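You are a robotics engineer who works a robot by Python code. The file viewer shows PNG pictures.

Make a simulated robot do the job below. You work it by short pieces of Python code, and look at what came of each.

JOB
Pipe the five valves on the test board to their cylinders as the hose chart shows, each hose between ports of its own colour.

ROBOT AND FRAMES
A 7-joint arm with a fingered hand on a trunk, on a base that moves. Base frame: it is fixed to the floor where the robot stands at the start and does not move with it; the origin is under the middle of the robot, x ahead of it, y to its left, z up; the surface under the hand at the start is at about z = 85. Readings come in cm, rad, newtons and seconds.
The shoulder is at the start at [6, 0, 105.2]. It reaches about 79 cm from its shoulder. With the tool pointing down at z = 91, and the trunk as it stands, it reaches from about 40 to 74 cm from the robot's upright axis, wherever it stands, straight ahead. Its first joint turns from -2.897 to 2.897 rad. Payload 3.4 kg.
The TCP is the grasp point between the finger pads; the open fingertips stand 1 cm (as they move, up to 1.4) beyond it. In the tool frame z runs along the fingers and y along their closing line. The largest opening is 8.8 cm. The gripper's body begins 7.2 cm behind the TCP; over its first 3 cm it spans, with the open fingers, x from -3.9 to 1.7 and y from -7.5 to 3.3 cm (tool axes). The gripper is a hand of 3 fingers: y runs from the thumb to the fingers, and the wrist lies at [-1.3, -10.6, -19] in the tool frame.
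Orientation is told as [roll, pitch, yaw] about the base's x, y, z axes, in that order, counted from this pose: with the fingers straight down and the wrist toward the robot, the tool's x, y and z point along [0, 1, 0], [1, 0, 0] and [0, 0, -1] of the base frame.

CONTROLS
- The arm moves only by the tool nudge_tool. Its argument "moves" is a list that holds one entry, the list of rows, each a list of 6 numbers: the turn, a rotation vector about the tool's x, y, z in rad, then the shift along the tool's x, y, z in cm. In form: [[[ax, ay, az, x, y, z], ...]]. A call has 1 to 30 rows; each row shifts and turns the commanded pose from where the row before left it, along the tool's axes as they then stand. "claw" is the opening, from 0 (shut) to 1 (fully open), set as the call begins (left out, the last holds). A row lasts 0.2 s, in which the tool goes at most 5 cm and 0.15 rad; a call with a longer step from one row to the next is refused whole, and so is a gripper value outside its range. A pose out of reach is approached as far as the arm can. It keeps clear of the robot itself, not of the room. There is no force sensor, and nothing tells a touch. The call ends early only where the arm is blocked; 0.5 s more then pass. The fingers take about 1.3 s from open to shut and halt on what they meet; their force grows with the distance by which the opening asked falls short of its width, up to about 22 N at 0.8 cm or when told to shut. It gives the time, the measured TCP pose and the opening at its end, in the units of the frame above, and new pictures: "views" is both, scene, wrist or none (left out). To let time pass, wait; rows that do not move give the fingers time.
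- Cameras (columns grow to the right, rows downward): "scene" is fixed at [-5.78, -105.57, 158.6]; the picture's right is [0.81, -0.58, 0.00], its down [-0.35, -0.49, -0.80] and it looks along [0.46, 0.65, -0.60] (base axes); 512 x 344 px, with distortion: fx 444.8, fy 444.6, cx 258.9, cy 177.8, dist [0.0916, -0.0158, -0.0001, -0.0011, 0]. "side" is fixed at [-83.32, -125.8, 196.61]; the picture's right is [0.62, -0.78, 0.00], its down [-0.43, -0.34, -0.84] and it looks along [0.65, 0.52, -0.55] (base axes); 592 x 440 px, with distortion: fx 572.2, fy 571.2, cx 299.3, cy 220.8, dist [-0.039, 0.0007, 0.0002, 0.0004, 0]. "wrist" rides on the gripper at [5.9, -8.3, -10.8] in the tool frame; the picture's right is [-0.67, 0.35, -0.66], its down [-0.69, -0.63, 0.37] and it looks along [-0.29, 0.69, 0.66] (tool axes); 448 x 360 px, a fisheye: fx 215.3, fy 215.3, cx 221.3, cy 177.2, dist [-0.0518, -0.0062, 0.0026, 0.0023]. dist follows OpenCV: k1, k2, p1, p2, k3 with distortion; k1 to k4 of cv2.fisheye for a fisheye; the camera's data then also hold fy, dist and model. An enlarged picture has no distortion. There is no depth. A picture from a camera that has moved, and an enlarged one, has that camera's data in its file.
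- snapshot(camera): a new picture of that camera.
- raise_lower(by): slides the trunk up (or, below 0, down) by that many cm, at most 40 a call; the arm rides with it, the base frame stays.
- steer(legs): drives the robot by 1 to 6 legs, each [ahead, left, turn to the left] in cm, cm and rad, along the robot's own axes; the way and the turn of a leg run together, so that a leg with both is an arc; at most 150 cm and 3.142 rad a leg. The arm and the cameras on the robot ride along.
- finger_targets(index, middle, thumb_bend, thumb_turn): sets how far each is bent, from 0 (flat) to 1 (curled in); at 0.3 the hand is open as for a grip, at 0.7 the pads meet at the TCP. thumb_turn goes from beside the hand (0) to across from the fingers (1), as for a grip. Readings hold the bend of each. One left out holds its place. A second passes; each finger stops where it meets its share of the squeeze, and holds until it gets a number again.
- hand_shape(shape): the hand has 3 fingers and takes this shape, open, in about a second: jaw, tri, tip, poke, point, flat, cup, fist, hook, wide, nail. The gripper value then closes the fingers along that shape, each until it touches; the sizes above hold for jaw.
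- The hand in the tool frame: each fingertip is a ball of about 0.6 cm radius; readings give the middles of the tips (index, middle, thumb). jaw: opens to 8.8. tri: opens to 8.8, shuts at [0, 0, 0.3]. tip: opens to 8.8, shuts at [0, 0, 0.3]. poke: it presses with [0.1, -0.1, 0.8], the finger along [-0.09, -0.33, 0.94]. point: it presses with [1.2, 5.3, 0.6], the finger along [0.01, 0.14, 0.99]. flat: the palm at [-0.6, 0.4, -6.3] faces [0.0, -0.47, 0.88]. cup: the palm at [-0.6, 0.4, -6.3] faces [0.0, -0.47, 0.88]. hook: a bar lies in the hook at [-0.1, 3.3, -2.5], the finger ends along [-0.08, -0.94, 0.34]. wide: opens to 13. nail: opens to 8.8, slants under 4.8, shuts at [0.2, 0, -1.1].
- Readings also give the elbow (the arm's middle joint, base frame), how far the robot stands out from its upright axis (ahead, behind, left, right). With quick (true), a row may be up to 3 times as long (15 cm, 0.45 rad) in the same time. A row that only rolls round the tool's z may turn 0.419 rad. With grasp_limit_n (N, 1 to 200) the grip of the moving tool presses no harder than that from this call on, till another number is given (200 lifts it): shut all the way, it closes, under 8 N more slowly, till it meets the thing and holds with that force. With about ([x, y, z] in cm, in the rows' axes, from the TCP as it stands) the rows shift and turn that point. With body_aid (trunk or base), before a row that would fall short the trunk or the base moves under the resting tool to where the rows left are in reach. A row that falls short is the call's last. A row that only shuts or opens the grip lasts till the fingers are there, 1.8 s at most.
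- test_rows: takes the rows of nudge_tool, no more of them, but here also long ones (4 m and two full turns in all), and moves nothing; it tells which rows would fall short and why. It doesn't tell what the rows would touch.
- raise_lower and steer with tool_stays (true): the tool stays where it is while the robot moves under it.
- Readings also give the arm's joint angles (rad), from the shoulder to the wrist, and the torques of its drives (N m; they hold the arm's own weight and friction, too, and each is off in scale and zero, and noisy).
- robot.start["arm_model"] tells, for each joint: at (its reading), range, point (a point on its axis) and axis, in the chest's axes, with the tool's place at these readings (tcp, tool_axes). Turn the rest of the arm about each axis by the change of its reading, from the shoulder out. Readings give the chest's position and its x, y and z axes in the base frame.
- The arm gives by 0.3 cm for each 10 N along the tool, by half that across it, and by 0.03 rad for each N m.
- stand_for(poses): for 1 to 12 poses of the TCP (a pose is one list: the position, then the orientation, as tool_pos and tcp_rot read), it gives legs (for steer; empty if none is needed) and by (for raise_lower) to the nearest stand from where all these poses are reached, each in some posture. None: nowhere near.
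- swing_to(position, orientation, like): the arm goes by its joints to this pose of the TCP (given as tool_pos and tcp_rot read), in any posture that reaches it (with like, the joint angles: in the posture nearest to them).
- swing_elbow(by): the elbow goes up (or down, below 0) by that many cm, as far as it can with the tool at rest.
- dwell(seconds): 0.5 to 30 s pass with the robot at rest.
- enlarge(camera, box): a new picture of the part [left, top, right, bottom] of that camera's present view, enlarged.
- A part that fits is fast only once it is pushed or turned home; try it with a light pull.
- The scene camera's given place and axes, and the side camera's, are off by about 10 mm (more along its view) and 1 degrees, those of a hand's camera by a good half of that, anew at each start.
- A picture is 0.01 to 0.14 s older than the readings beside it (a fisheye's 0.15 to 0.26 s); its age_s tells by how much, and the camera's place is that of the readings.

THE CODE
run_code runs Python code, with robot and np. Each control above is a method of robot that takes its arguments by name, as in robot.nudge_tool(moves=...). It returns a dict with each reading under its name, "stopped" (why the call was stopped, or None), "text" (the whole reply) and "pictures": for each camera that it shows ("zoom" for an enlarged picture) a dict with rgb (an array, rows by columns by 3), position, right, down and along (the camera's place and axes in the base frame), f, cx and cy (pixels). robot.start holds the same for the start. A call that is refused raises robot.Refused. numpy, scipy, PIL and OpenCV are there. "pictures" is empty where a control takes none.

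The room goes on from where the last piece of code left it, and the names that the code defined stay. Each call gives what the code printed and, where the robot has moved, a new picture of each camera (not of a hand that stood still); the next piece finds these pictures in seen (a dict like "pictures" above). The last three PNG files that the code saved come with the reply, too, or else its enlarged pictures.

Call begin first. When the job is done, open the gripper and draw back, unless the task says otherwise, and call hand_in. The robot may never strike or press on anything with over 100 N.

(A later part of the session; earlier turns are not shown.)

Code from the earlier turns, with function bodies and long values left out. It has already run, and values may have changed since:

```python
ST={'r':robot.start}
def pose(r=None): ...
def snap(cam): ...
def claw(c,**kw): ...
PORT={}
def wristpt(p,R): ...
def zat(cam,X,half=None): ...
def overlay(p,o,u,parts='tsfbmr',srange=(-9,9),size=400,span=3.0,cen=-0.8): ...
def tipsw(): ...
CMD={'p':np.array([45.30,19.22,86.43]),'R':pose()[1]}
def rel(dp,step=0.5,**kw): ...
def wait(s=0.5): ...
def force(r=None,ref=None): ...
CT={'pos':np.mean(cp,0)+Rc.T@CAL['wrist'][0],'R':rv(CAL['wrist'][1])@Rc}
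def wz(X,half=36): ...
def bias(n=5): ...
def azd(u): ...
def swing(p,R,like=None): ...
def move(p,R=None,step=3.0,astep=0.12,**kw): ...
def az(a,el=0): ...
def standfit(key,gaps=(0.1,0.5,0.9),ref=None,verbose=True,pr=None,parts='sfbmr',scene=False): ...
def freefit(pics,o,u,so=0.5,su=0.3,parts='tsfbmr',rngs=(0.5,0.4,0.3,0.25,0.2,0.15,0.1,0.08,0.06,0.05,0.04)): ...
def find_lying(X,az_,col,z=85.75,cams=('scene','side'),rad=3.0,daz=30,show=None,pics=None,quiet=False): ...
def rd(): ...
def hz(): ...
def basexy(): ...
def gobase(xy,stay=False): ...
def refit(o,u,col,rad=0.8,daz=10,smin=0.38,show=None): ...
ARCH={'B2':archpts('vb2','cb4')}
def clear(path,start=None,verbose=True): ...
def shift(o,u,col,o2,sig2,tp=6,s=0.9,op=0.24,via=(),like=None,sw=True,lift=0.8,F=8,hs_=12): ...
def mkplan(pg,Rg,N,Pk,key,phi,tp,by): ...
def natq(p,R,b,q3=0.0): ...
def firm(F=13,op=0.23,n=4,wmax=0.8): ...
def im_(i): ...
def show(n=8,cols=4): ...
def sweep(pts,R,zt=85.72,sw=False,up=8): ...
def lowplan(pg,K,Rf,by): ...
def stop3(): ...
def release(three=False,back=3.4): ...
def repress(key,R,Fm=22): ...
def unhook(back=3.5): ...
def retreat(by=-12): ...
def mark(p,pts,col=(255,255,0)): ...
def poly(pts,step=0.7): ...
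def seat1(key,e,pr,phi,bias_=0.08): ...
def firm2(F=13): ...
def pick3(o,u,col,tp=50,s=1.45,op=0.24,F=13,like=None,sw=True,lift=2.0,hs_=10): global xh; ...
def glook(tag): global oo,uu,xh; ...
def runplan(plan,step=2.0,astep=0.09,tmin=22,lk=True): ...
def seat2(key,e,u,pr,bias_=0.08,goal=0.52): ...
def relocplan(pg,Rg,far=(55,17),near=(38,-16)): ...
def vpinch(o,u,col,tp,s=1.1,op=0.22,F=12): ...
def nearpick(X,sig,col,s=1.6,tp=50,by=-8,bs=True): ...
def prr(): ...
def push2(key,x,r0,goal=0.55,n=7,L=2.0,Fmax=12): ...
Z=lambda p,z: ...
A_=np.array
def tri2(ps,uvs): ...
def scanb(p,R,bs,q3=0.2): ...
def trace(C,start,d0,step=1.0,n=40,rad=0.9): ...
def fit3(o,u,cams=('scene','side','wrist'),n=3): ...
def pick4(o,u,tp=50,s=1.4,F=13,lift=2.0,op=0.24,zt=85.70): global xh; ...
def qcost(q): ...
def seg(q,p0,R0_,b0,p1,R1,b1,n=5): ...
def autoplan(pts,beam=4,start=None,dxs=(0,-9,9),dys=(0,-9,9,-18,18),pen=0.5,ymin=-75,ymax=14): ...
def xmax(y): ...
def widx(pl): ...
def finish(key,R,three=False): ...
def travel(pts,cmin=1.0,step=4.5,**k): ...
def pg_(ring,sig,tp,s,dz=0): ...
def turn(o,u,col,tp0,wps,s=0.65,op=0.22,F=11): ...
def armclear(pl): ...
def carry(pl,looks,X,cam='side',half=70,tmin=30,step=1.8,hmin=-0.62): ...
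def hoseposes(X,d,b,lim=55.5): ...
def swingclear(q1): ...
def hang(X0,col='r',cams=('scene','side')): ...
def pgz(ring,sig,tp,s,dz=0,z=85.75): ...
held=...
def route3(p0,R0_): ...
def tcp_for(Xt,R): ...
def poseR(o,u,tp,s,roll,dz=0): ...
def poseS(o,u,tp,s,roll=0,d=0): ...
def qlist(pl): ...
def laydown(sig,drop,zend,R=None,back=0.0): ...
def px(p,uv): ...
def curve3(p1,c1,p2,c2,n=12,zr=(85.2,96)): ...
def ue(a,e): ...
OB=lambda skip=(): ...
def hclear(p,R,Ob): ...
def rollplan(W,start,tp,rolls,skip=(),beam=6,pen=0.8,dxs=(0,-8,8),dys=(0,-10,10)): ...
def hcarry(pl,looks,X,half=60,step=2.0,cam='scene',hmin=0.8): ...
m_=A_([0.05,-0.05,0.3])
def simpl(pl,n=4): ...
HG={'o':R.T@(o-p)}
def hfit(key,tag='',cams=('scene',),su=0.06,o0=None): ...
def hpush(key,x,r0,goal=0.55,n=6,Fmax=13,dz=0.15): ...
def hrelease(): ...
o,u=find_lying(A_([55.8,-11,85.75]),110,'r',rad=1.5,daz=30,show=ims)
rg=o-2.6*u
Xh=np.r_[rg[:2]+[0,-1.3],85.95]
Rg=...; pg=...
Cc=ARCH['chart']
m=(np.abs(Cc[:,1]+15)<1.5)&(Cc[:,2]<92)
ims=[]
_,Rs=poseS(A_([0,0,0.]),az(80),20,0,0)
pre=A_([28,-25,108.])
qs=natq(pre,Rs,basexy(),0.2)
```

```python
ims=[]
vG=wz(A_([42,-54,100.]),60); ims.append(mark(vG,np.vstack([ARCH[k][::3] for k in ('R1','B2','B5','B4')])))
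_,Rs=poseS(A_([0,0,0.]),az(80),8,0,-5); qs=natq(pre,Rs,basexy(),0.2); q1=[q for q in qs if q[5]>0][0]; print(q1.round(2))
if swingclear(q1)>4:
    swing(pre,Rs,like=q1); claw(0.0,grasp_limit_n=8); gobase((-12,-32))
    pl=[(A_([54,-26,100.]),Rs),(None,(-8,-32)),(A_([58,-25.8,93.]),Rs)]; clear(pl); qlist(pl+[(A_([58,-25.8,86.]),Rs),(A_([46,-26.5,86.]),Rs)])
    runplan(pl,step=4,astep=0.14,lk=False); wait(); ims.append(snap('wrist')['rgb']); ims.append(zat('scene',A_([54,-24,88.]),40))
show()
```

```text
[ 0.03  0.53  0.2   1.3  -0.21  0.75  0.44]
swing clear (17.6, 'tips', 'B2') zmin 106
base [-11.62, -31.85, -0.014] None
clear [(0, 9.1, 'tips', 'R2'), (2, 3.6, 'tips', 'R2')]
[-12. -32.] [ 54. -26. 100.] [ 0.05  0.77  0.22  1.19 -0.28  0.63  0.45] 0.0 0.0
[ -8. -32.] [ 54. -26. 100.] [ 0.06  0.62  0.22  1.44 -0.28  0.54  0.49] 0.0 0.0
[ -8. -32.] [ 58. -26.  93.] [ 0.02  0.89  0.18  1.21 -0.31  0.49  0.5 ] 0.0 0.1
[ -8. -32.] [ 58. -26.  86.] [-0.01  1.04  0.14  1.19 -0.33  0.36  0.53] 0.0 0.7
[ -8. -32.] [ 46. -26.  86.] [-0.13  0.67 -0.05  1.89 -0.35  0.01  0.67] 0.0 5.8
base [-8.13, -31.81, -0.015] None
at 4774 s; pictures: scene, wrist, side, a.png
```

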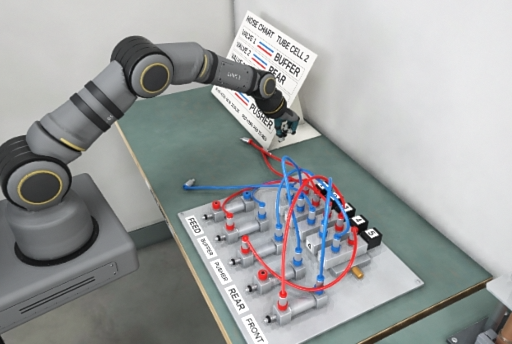

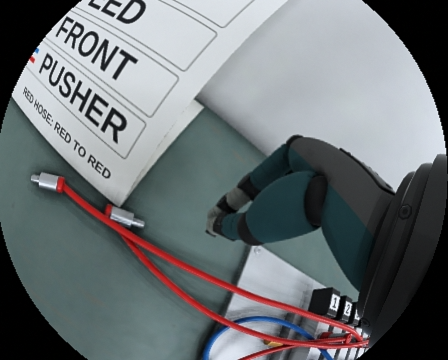

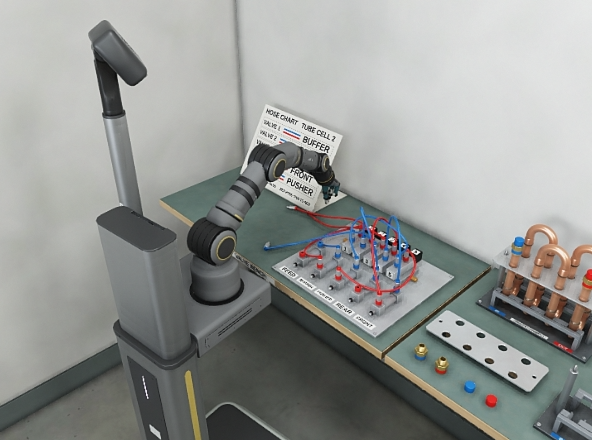

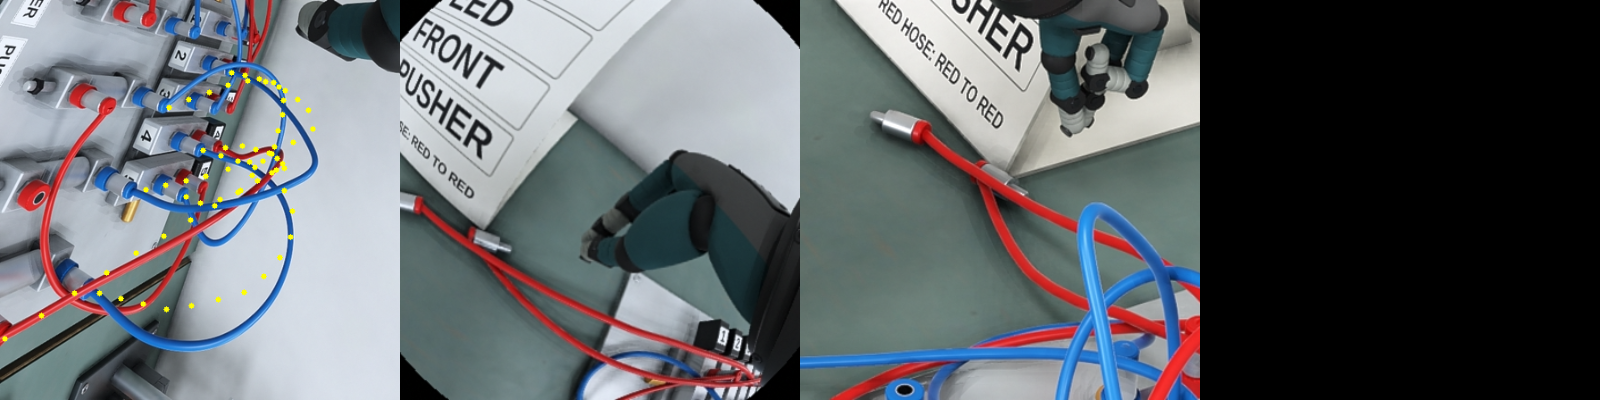

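```python
ims=[]
P0=A_([59.5,-26,85.95])-Rs@m_; print(hclear(P0,Rs,ARCH['chart']))
move(P0+[0,0,6],Rs); move(P0+[0,0,1],Rs,step=1.2); r0=move(P0,Rs,step=0.3); print(tipsw()[[0,2],2])
for X in ([56,-25.7],[52,-25.7],[48.5,-26]):
    r=move(np.r_[X,85.95]-Rs@m_,Rs,step=0.8); wait(); print(force(r,r0).round(1)); ims.append(snap('wrist')['rgb'])
rel([1.5,0,0.5],step=0.8); rel([1,0,7],step=2); wait(1.0); ims.append(snap('wrist')['rgb']); ims.append(zat('scene',A_([50,-24,88.]),45)); show()
```

```text
5.7370780628844384
[85.81 85.95]
[-0.3  0.1  1.6]
[-1.1  0.4  3.7]
[-1.9  0.1  6. ]
at 4789 s; pictures: scene, wrist, side, a.png
```

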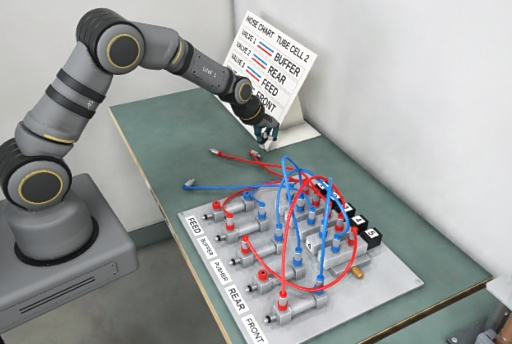

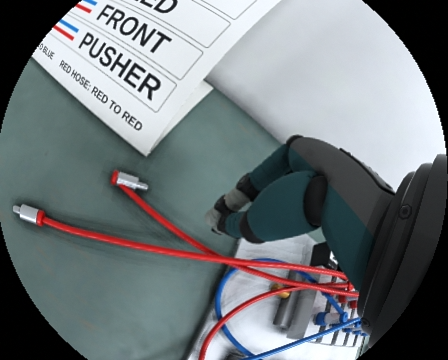

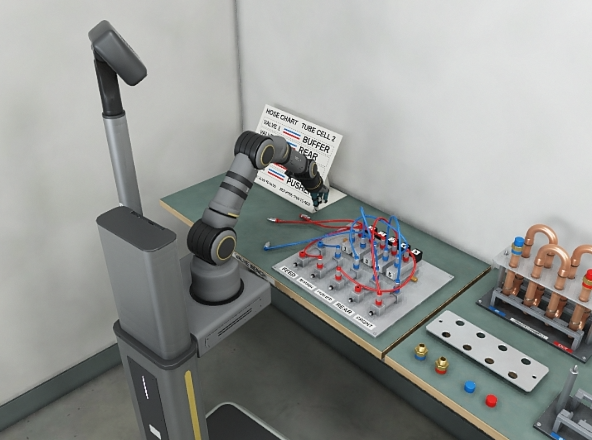

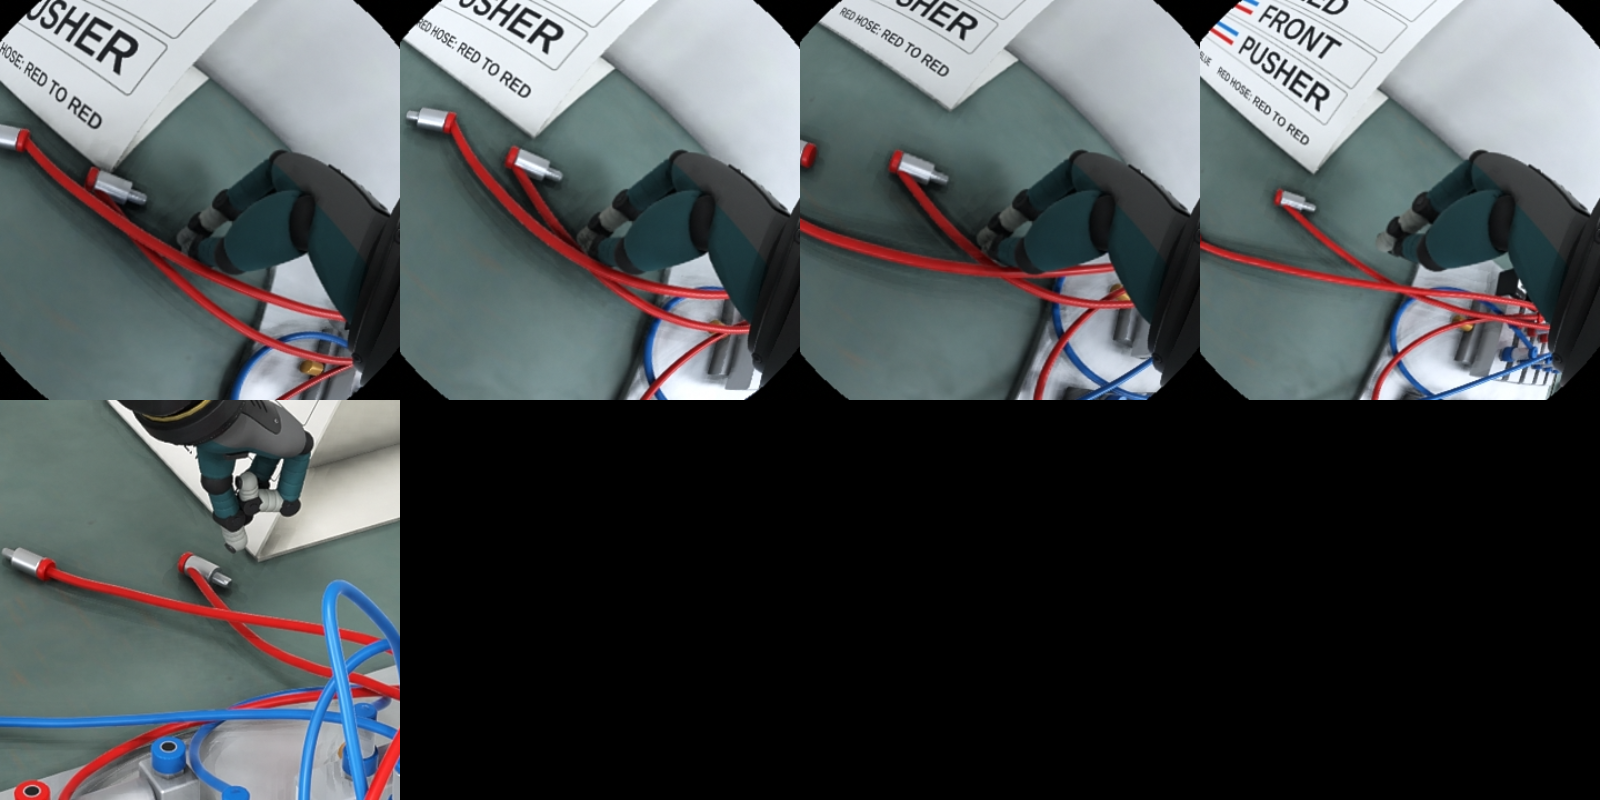

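```python
ims=[]
o,u=find_lying(A_([45.5,-11.5,85.75]),105,'r',rad=2.5,daz=30,show=ims); rg=o-2.6*u; print(rg)
Xh=np.r_[rg[:2]-1.3*az(100)[:2],85.95]; pg,Rg=poseS(Xh,ue(100,-6),38,0,0); claw(0.14)
scanb(pg,Rg,[(-8,-32),(-16,-32),(-16,-44),(-10,-50)],0.2)
pl=autoplan([(pg+[0,0,6],Rg),(pg,Rg)],pen=0.3); qlist(pl); show()
```

```text
plug [ 44.78 -10.61  85.75] az 110.1 scores 5.7 0.36
[ 45.68 -13.05  85.75]
(-8, -32) [[0.04, 0.82, 0.2, 1.8, 1.87, 0.4, -1.71], [0.04, 0.82, 0.2, 1.8, -1.27, -0.4, 1.43]]
(-16, -32) [[0.02, 1.03, 0.2, 1.36, 1.28, 0.39, -1.1], [0.02, 1.03, 0.2, 1.36, -1.86, -0.39, 2.04]]
(-16, -44) [[-0.23, 1.13, 0.2, 1.18, 1.09, 0.24, -0.74], [-0.23, 1.13, 0.2, 1.18, -2.05, -0.24, 2.4]]
(-10, -50) [[-0.38, 1.02, 0.2, 1.39, 1.9, 0.12, -1.44], [-0.38, 1.02, 0.2, 1.39, -1.24, -0.12, 1.7]]
plan cost 1.1 q [ 0.72  1.31  0.83  1.18  0.01  0.53 -0.55] [(-17.2, -13.8), 1, 2]
[-17. -14.] [ 51. -26.  94.] [ 0.41  1.09  0.36  0.86 -0.19  0.67  0.  ] 0.0 0.8
[-17. -14.] [ 46. -15.  92.] [ 0.74  1.16  0.84  1.23  0.03  0.59 -0.47] 0.0 0.2
[-17. -14.] [ 46. -15.  86.] [ 0.72  1.31  0.83  1.17  0.01  0.53 -0.55] 0.0 0.2
at 4793 s; pictures: scene, wrist, side, a.png
```

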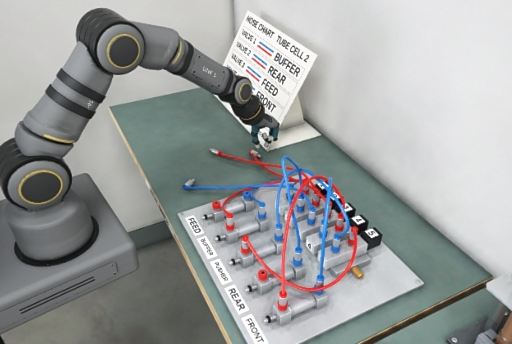

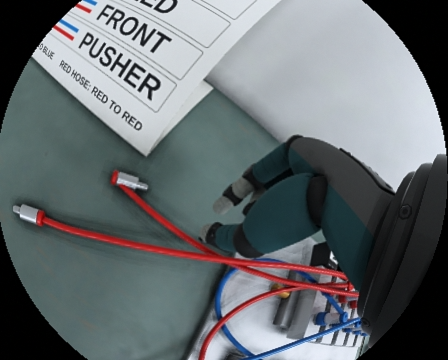

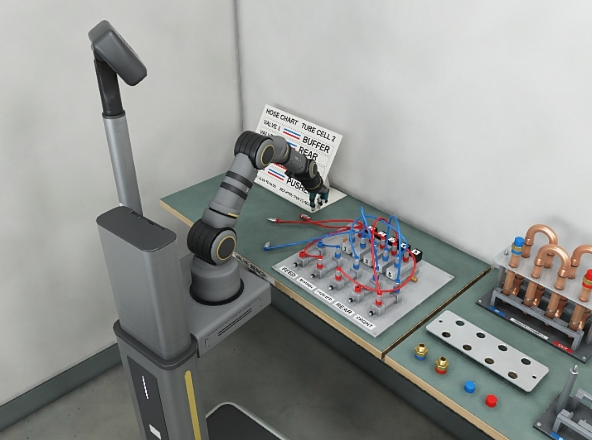

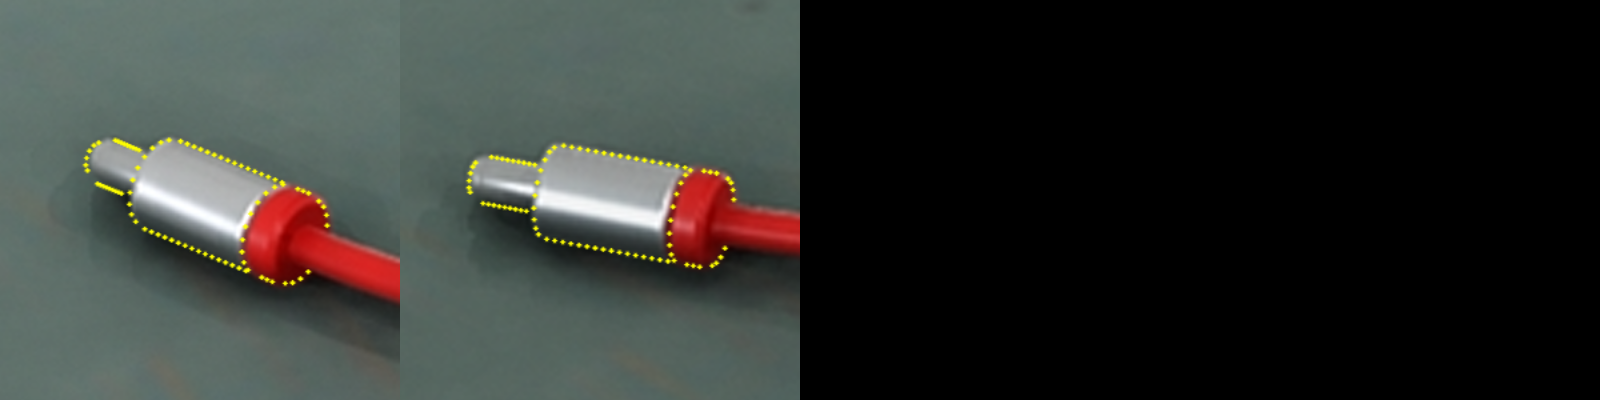

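```python
ims=[]
runplan(pl[:2],step=4,astep=0.14,lk=False); move(pg+[0,0,2.5],Rg,step=1.5); wait()
zD=wz(o-1.5*u,42); o,u,s=freefit([zD],o,u,so=0.4,su=0.1); print(o,u,azd(u),s); ims.append(overlay(zD,o,u))
o2,u2,s2=refit(np.r_[o[:2],85.75],az(azd(u)),'r',rad=0.4,daz=6,show=ims); rg=o2-2.6*u2; print('ring',rg)
zE=wz(rg,45); ims.append(mark(zE,[rg+d*ue(-78,7) for d in (0,1.3,3,5)])); a_=zat('scene',rg+[0,-2,0],14); ims.append(mark(a_,[rg+d*ue(-78,7) for d in (0,1.3,3,5)])); show()
```

```text
base [-17.48, -14.21, -0.017] None
[ 44.68 -10.7   85.86] [-0.29  0.95 -0.06] 106.99672343523208 0.7379027604206423
  refit [ 44.72 -10.66] az 108.7 sc 0.61
ring [ 45.56 -13.12  85.75]
at 4801 s; pictures: scene, wrist, side, a.png
```

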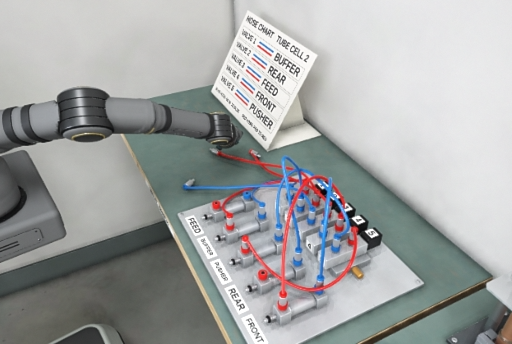

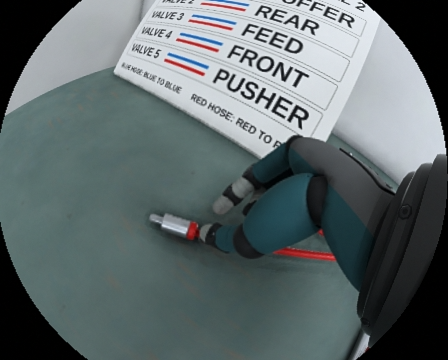

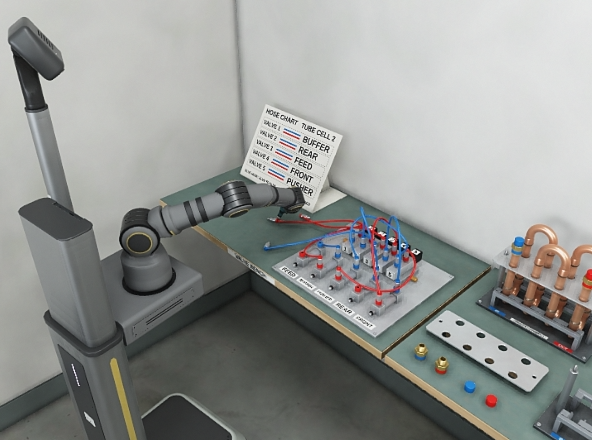

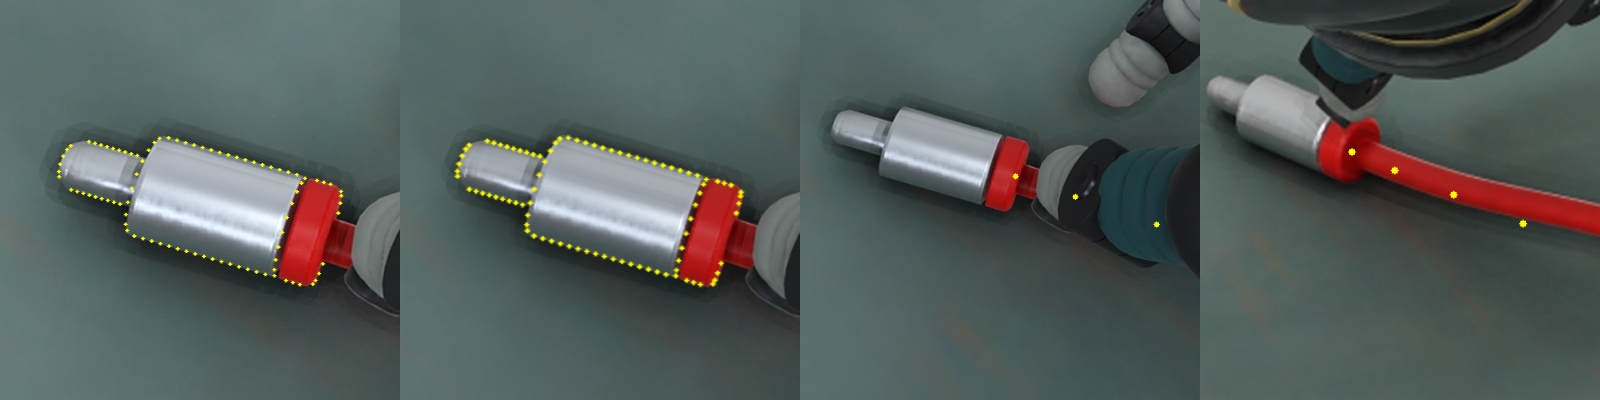

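```python
ims=[]
def hpinch(Xh,uh,tp,ro=0,F=11):
    pg,Rg=poseS(Xh,uh,tp,0,ro); move(pg+[0,0,1.6],Rg,step=1); r0=move(pg+[0,0,0.8],Rg,step=0.4); b_=bias(3)
    for z in (0.4,0.2,0.0):
        r=move(pg+[0,0,z]-b_,Rg,step=0.2); f=force(r,r0)
        if f[2]>4: print('touch',z,f); break
    wait(); print(tipsw()[[0,2]].round(2).tolist()); ims.append(hz()['rgb']); claw(0.0,grasp_limit_n=F); wait(); ims.append(hz()['rgb']); print('held',held(),ST['r']['fingertips'])
hpinch(A_([45.88,-14.35,85.95]),ue(105,-8),38)
WR=[([45.5,-17,92],ue(103,-6),[0]),([42,-20,104],ue(108,3),None),([34,-26,108.5],ue(128,-3),None),([26,-36,107.5],ue(158,-20),None),([23,-47,104.5],ue(185,-45),None),([25.5,-56,101],ue(198,-70),[-15,0,15]),([27.7,-59,97],ue(198,-84),[0])]
plR=rollplan(WR,(CMD['p'],CMD['R'],A_(ST['r']['joint angles']),basexy()),38,list(range(-45,46,15)),skip=('R5','R2'),dxs=(0,-10,8),dys=(0,-14,10),pen=0.6)
if plR: qlist(plR); armclear(plR)
show()
```

```text
[[47.19, -13.99, 85.85], [44.78, -14.8, 85.87]]
held 1.49 [[0.13, 0.6, 0.42], [-0.65, -0.25, -4.52], [0.04, -0.89, 0.4]]
cost 5.8 [(0, 8.7), (-15, 13.0), (-30, 15.6), (-30, 15.1), (-30, 11.8), (-15, 6.4), (0, 2.6)]
[-17. -14.] [ 46. -17.  92.] [ 0.76  1.2   0.83  1.14  0.06  0.7  -0.56] 0.0 0.2
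[-18. -28.] [ 46. -17.  92.] [ 0.53  1.1   0.8   1.33  0.07  0.43 -0.36] 0.0 0.5
[-18. -28.] [ 42. -20. 104.] [ 0.53  0.95  0.78  1.08  0.12  1.06 -0.14] 0.0 0.2
[-18. -28.] [ 34. -26. 109.] [ 0.5   0.87  0.73  0.93 -0.03  1.59 -0.25] 0.0 0.2
[-18. -28.] [ 26. -36. 108.] [ 0.88  0.52  0.85  1.47 -0.13  1.43 -0.92] 0.0 0.2
[-18. -28.] [ 23. -47. 105.] [ 1.48  0.31  1.02  1.83  0.07  1.05 -1.9 ] 0.0 0.3
[-28. -42.] [ 23. -47. 105.] [ 0.9   0.48  0.94  1.63 -0.17  0.98 -1.36] 0.0 0.3
[-28. -42.] [ 25. -56. 101.] [ 1.32  0.9   1.16  1.57 -0.06  0.95 -2.27] 0.0 0.4
[-28. -42.] [ 28. -59.  97.] [ 1.26  1.26  1.17  1.25 -0.11  1.18 -2.67] 0.0 0.4
forearm clear (8.8, 0)
at 4806 s; pictures: scene, wrist, side, a.png
```

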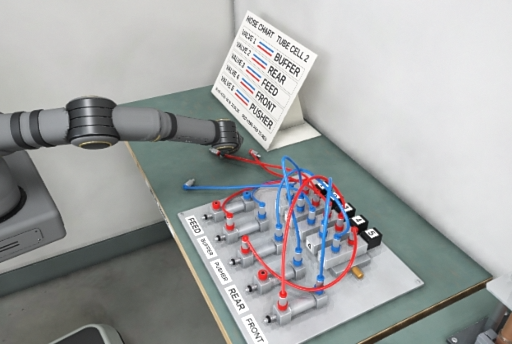

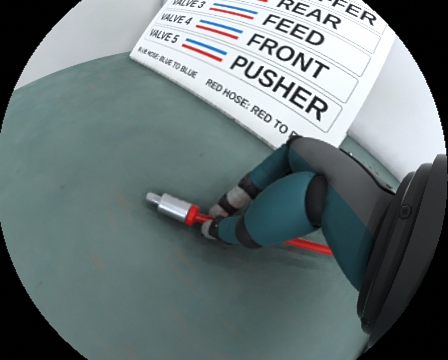

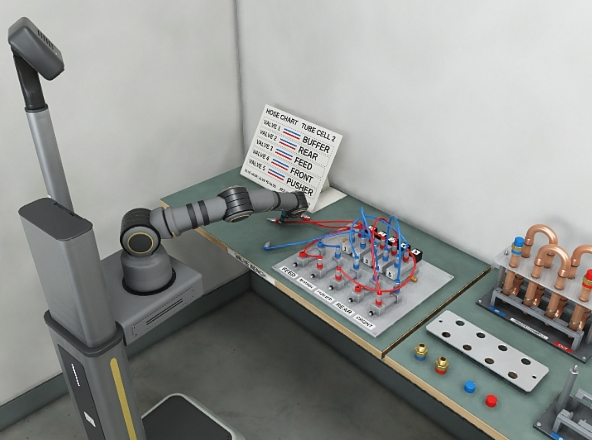

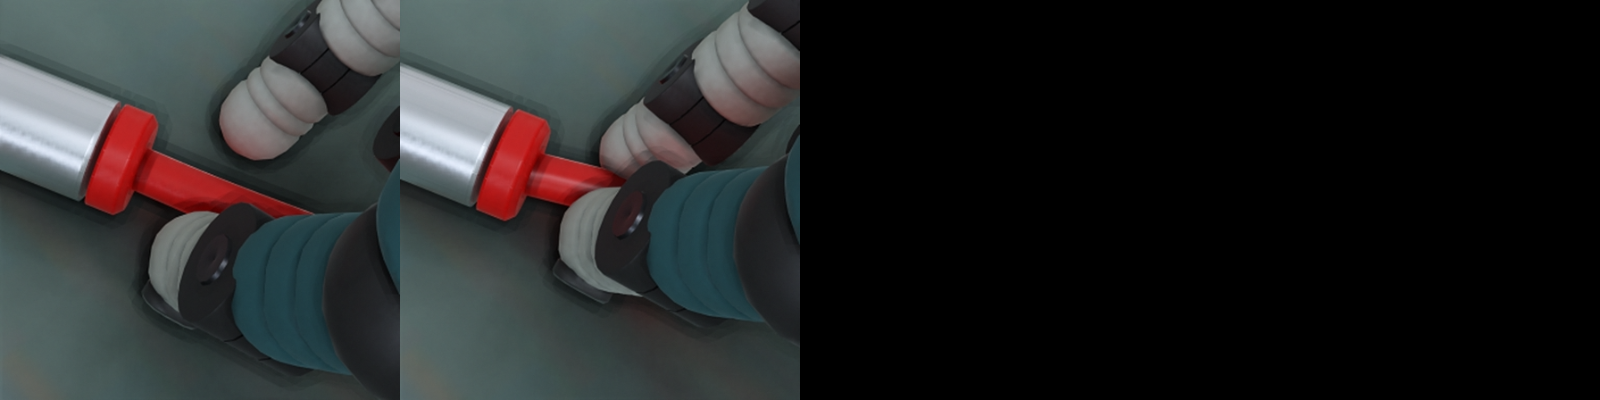

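```python
ims=[]
hcarry(plR[:8],(3,4,6,7),[38,-46,98],half=62,step=2.0,hmin=1.1); show()
```

```text
base [-17.59, -28.02, -0.01] None
3 held 1.49 [0.485, 0.86, 0.702, 0.93, -0.007, 1.595, -0.253]
4 held 1.49 [0.878, 0.511, 0.838, 1.468, -0.124, 1.433, -0.92]
base [-27.1, -42.02, -0.012] None
6 held 1.37 [0.869, 0.459, 0.906, 1.637, -0.133, 0.981, -1.374]
7 held 1.37 [1.312, 0.86, 1.124, 1.587, -0.009, 0.937, -2.297]
at 4829 s; pictures: scene, wrist, side, a.png
```

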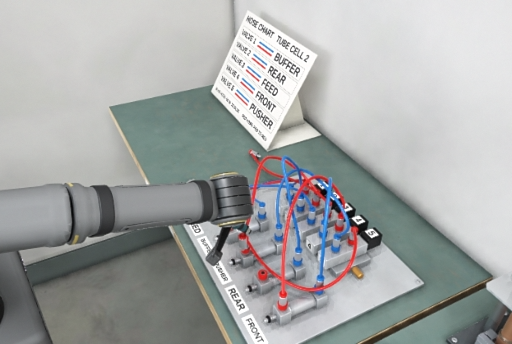

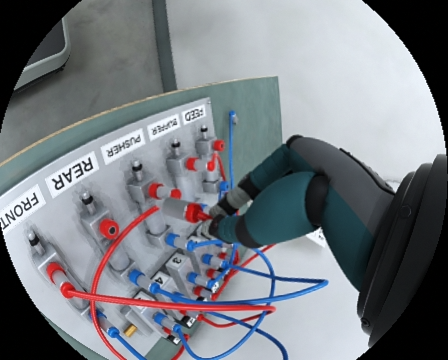

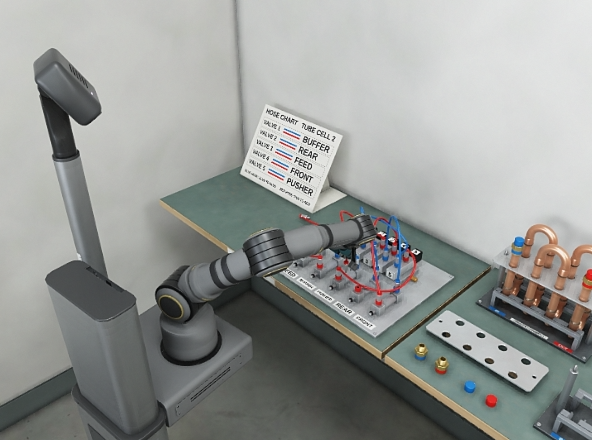

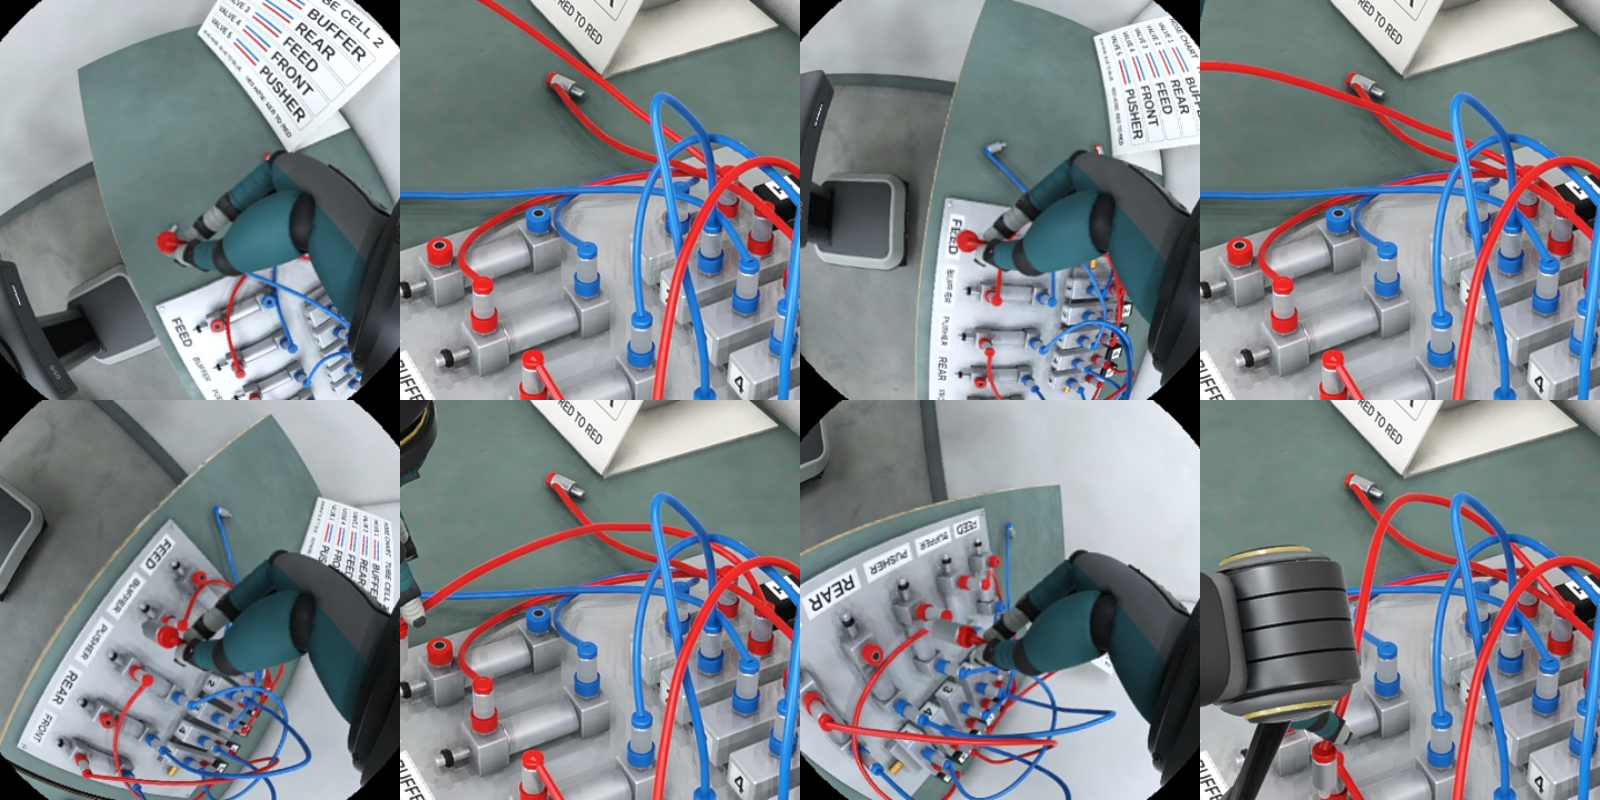

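```python
ims=[]
p1,R1=plR[8]; move(p1+[0,0,0.6],R1,step=1.2,astep=0.08); wait(1.0)
p,R=pose(); HG['o']=R.T@(R@m_+A_([-0.2,0,-3.85]))
e,u,pr=hfit('cr4','a'); ims.append(snap('wrist')['rgb']); ims.append(zat('scene',PORT['cr4']+[0,0,4],36)); print(ST['r']['joint angles']); show()
```

```text
a wrist [-0.18 -0.21  2.16] sc 0.52 both [-0.18 -0.21  2.16] axis [-0.  0. -1.] sc 0.52 n 3 [0] pinch-ring [0.37 0.44 1.25] held 1.37
[1.262, 1.218, 1.14, 1.265, -0.051, 1.18, -2.69]
at 4833 s; pictures: scene, wrist, side, a.png
```

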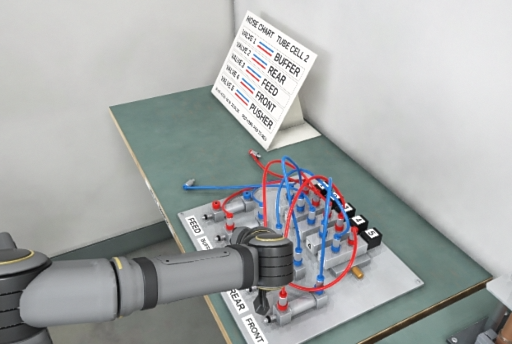

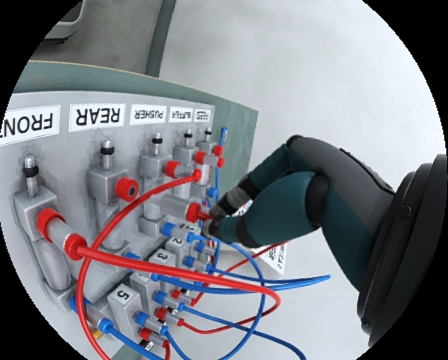

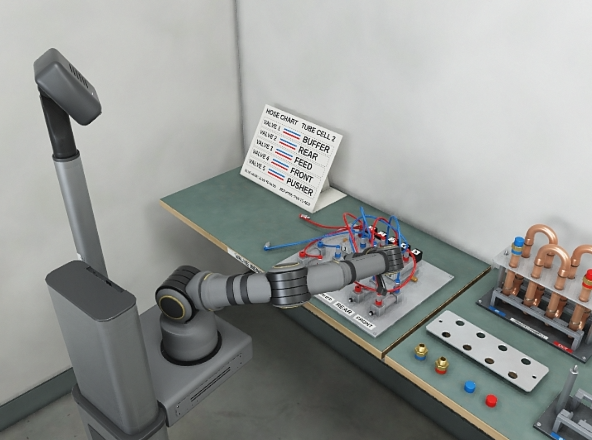

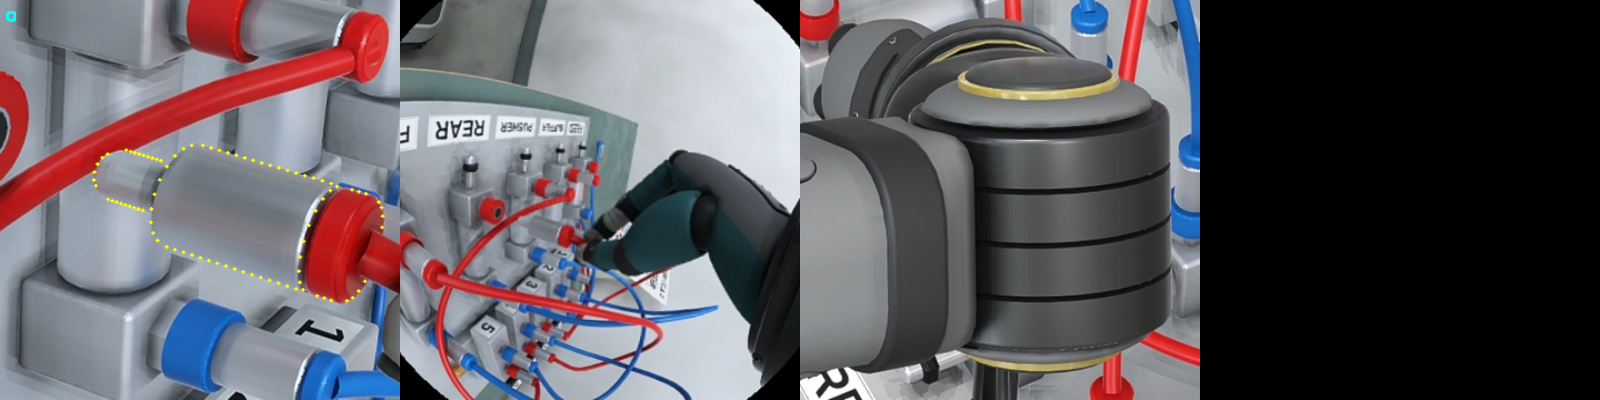

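```python
ims=[]
print('cam',(CMD['p']+CMD['R']@CT['pos']).round(1), round(hclear(CMD['p']-[0,0,3.3],CMD['R'],OB(('R2','R5','R3'))),1))
def henter(key,e,cams=('scene','side')):
    rel(A_([0,0,0.6])-e,step=0.4); wait(1.0); e,u,pr=hfit(key,'b',cams=cams)
    if np.linalg.norm(e[:2])>0.2: rel(A_([0,0,0.5])-e,step=0.2); wait(1.0); e,u,pr=hfit(key,'c',cams=cams)
    c0=CMD['p']-e; r0=move(c0+[0,0,0.25],step=0.2)
    for z in (-0.1,-0.35):
        r=move(c0+[0,0,z],step=0.1); wait(); F=force(r,r0)
        x,im=standfit(key,[1.2+z],scene=False); ims.append(im); print(z,F.round(1),held())
        if np.abs(x[3:]).max()>0.2 or x[0]>1.2+z+0.25: break
    return x,r0
x,r0=henter('cr4',e); show()
```

```text
cam [ 18.8 -70.5 101.1] 1.5
  b wrist [-0.01  0.09  0.66] sc 0.61 both [0.01 0.12 0.65] axis [ 0.01  0.04 -1.  ] sc 0.37 n 2 [0, 1] pinch-ring [0.41 0.48 1.22] held 1.37
  cr4 gap 1.12 lean(deg) x -0.0 y -1.5 off [-0.01 -0.05] score 0.55 n 0
-0.1 [-0.9 -1.1  1.1] 1.37
  cr4 gap 1.03 lean(deg) x -0.7 y -1.5 off [-0.01 -0.04] score 0.58 n 0
-0.35 [-0.3 -0.4  3. ] 1.37
at 4840 s; pictures: scene, wrist, side, a.png
```

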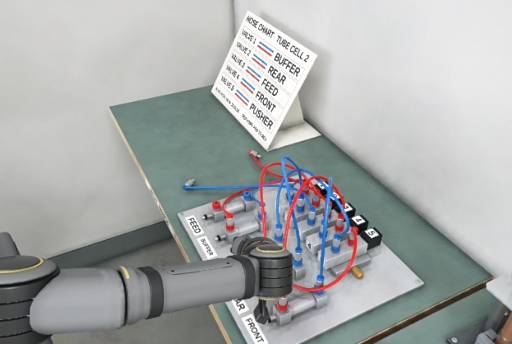

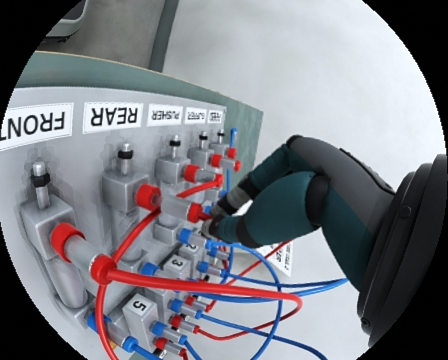

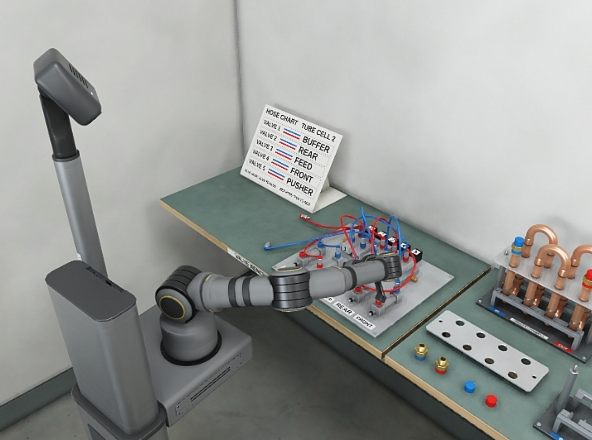

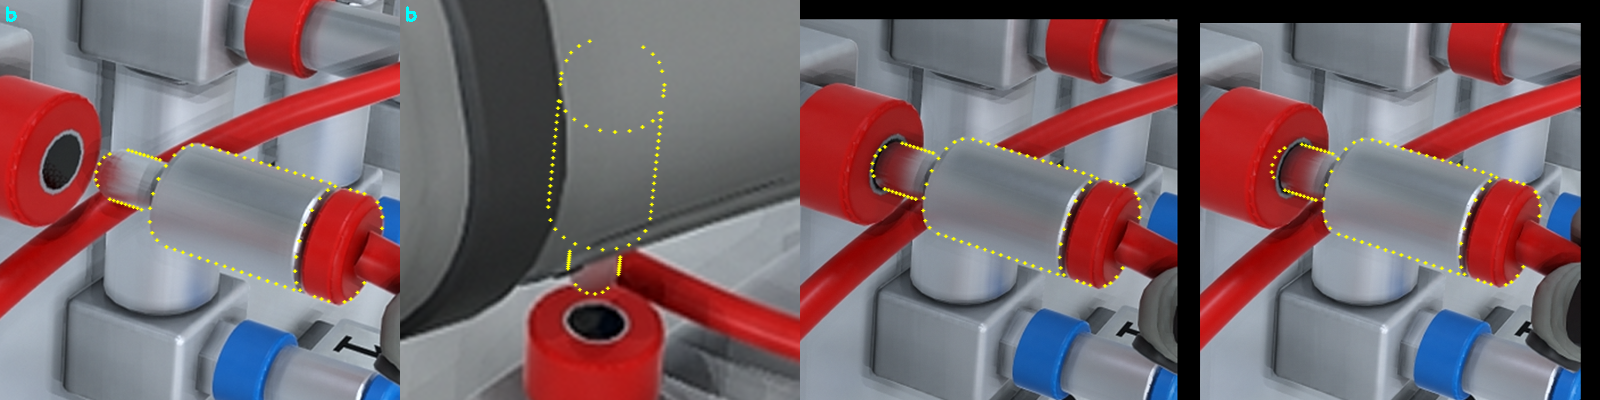

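```python
ims=[]
x,F=hpush('cr4',x,r0,n=8,goal=0.6,Fmax=10,dz=0.16); show()
```

```text
cr4 gap 1.01 lean(deg) x -1.9 y -1.8 off [-0.02 -0.03] score 0.54 n 1
   F [-0.4  0.   3.3] held 1.37 pinch-ring [0.57 0.58 1.03]
  cr4 gap 1.09 lean(deg) x -3.9 y -1.4 off [-0.03 -0.01] score 0.55 n 0
   F [0.  0.1 2.6] held 1.37 pinch-ring [0.64 0.52 0.65]
  cr4 gap 1.07 lean(deg) x -3.6 y 0.4 off [-0.07  0.03] score 0.52 n 0
   F [-0.6 -0.5  3.2] held 1.52 pinch-ring [1.1  0.57 0.64]
  cr4 gap 1.08 lean(deg) x -3.1 y 1.1 off [-0.04  0.03] score 0.53 n 0
   F [ 0.  -0.2  1.5] held 1.43 pinch-ring [0.94 0.48 0.43]
  cr4 gap 1.00 lean(deg) x -1.6 y 0.1 off [-0.04  0.06] score 0.53 n 0
   F [ 0.2 -0.   1.6] held 1.43 pinch-ring [1.05 0.48 0.38]
  cr4 gap 1.00 lean(deg) x -1.4 y -0.2 off [0.   0.04] score 0.50 n 0
   F [-0.   0.1  2.7] held 1.48 pinch-ring [0.94 0.41 0.15]
  cr4 gap 0.94 lean(deg) x -2.5 y 0.2 off [0.02 0.04] score 0.52 n 0
   F [-0.   0.2  3.7] held 1.44 pinch-ring [1.15 0.41 0.14]
  cr4 gap 0.87 lean(deg) x -0.9 y 0.9 off [ 0.03 -0.01] score 0.54 n 0
   F [0.3 0.4 5.2] held 1.44 pinch-ring [ 1.1   0.4  -0.05]
at 4853 s; pictures: scene, wrist, side, a.png
```

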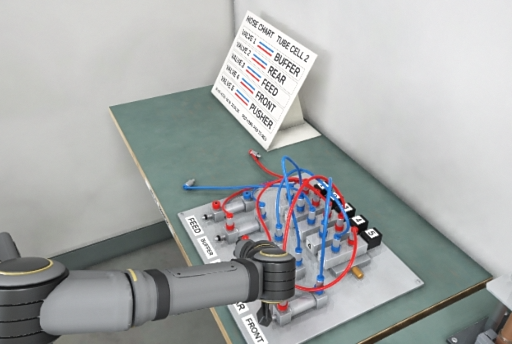

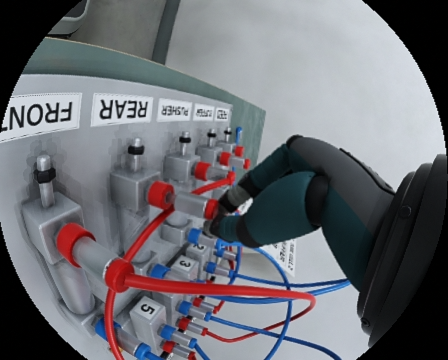

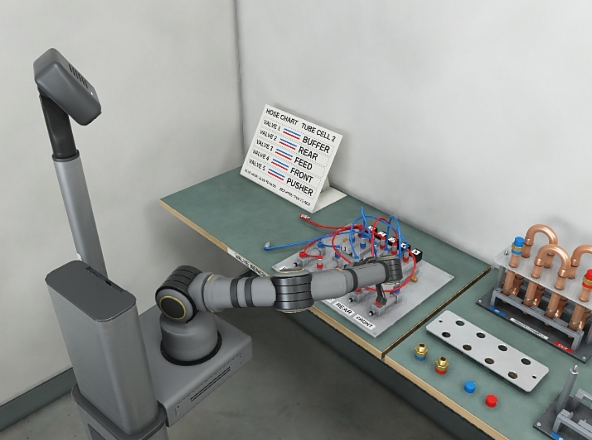

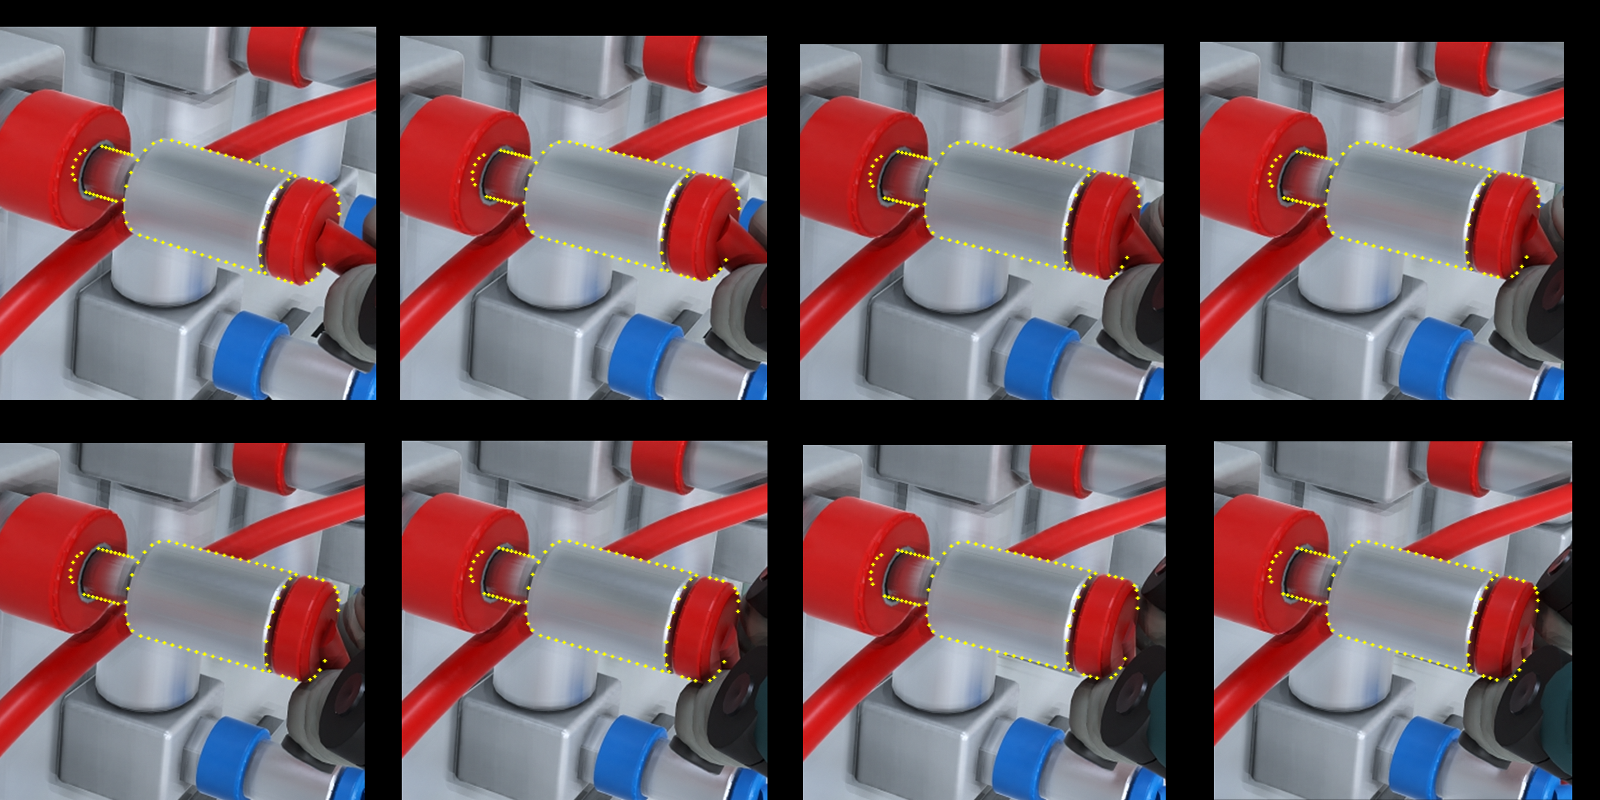

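```python
ims=[]
x,F=hpush('cr4',x,r0,n=5,goal=0.6,Fmax=11,dz=0.14); ims.append(hz()['rgb']); ims.append(snap('wrist')['rgb']); show()
```

```text
cr4 gap 0.89 lean(deg) x -0.2 y -0.4 off [-0.02 -0.02] score 0.51 n 0
   F [0.1 0.2 6.9] held 1.44 pinch-ring [1.08 0.61 0.05]
  cr4 gap 0.81 lean(deg) x -0.3 y 1.4 off [ 0.02 -0.01] score 0.53 n 0
   F [0.4 0.5 7.4] held 1.57 pinch-ring [ 1.14  0.4  -0.08]
  cr4 gap 0.72 lean(deg) x 0.0 y 0.7 off [ 0.01 -0.01] score 0.53 n 0
   F [-0.1  0.5  6.6] held 1.57 pinch-ring [ 1.01  0.36 -0.16]
  cr4 gap 0.68 lean(deg) x 0.3 y 0.6 off [ 0.01 -0.02] score 0.52 n 0
   F [-0.2  0.6  9.1] held 1.57 pinch-ring [ 1.11  0.43 -0.29]
  cr4 gap 0.66 lean(deg) x -0.0 y 0.1 off [0.01 0.02] score 0.51 n 0
   F [-0.1  0.9 10.9] held 1.49 pinch-ring [ 1.03  0.36 -0.33]
at 4859 s; pictures: scene, wrist, side, a.png
```

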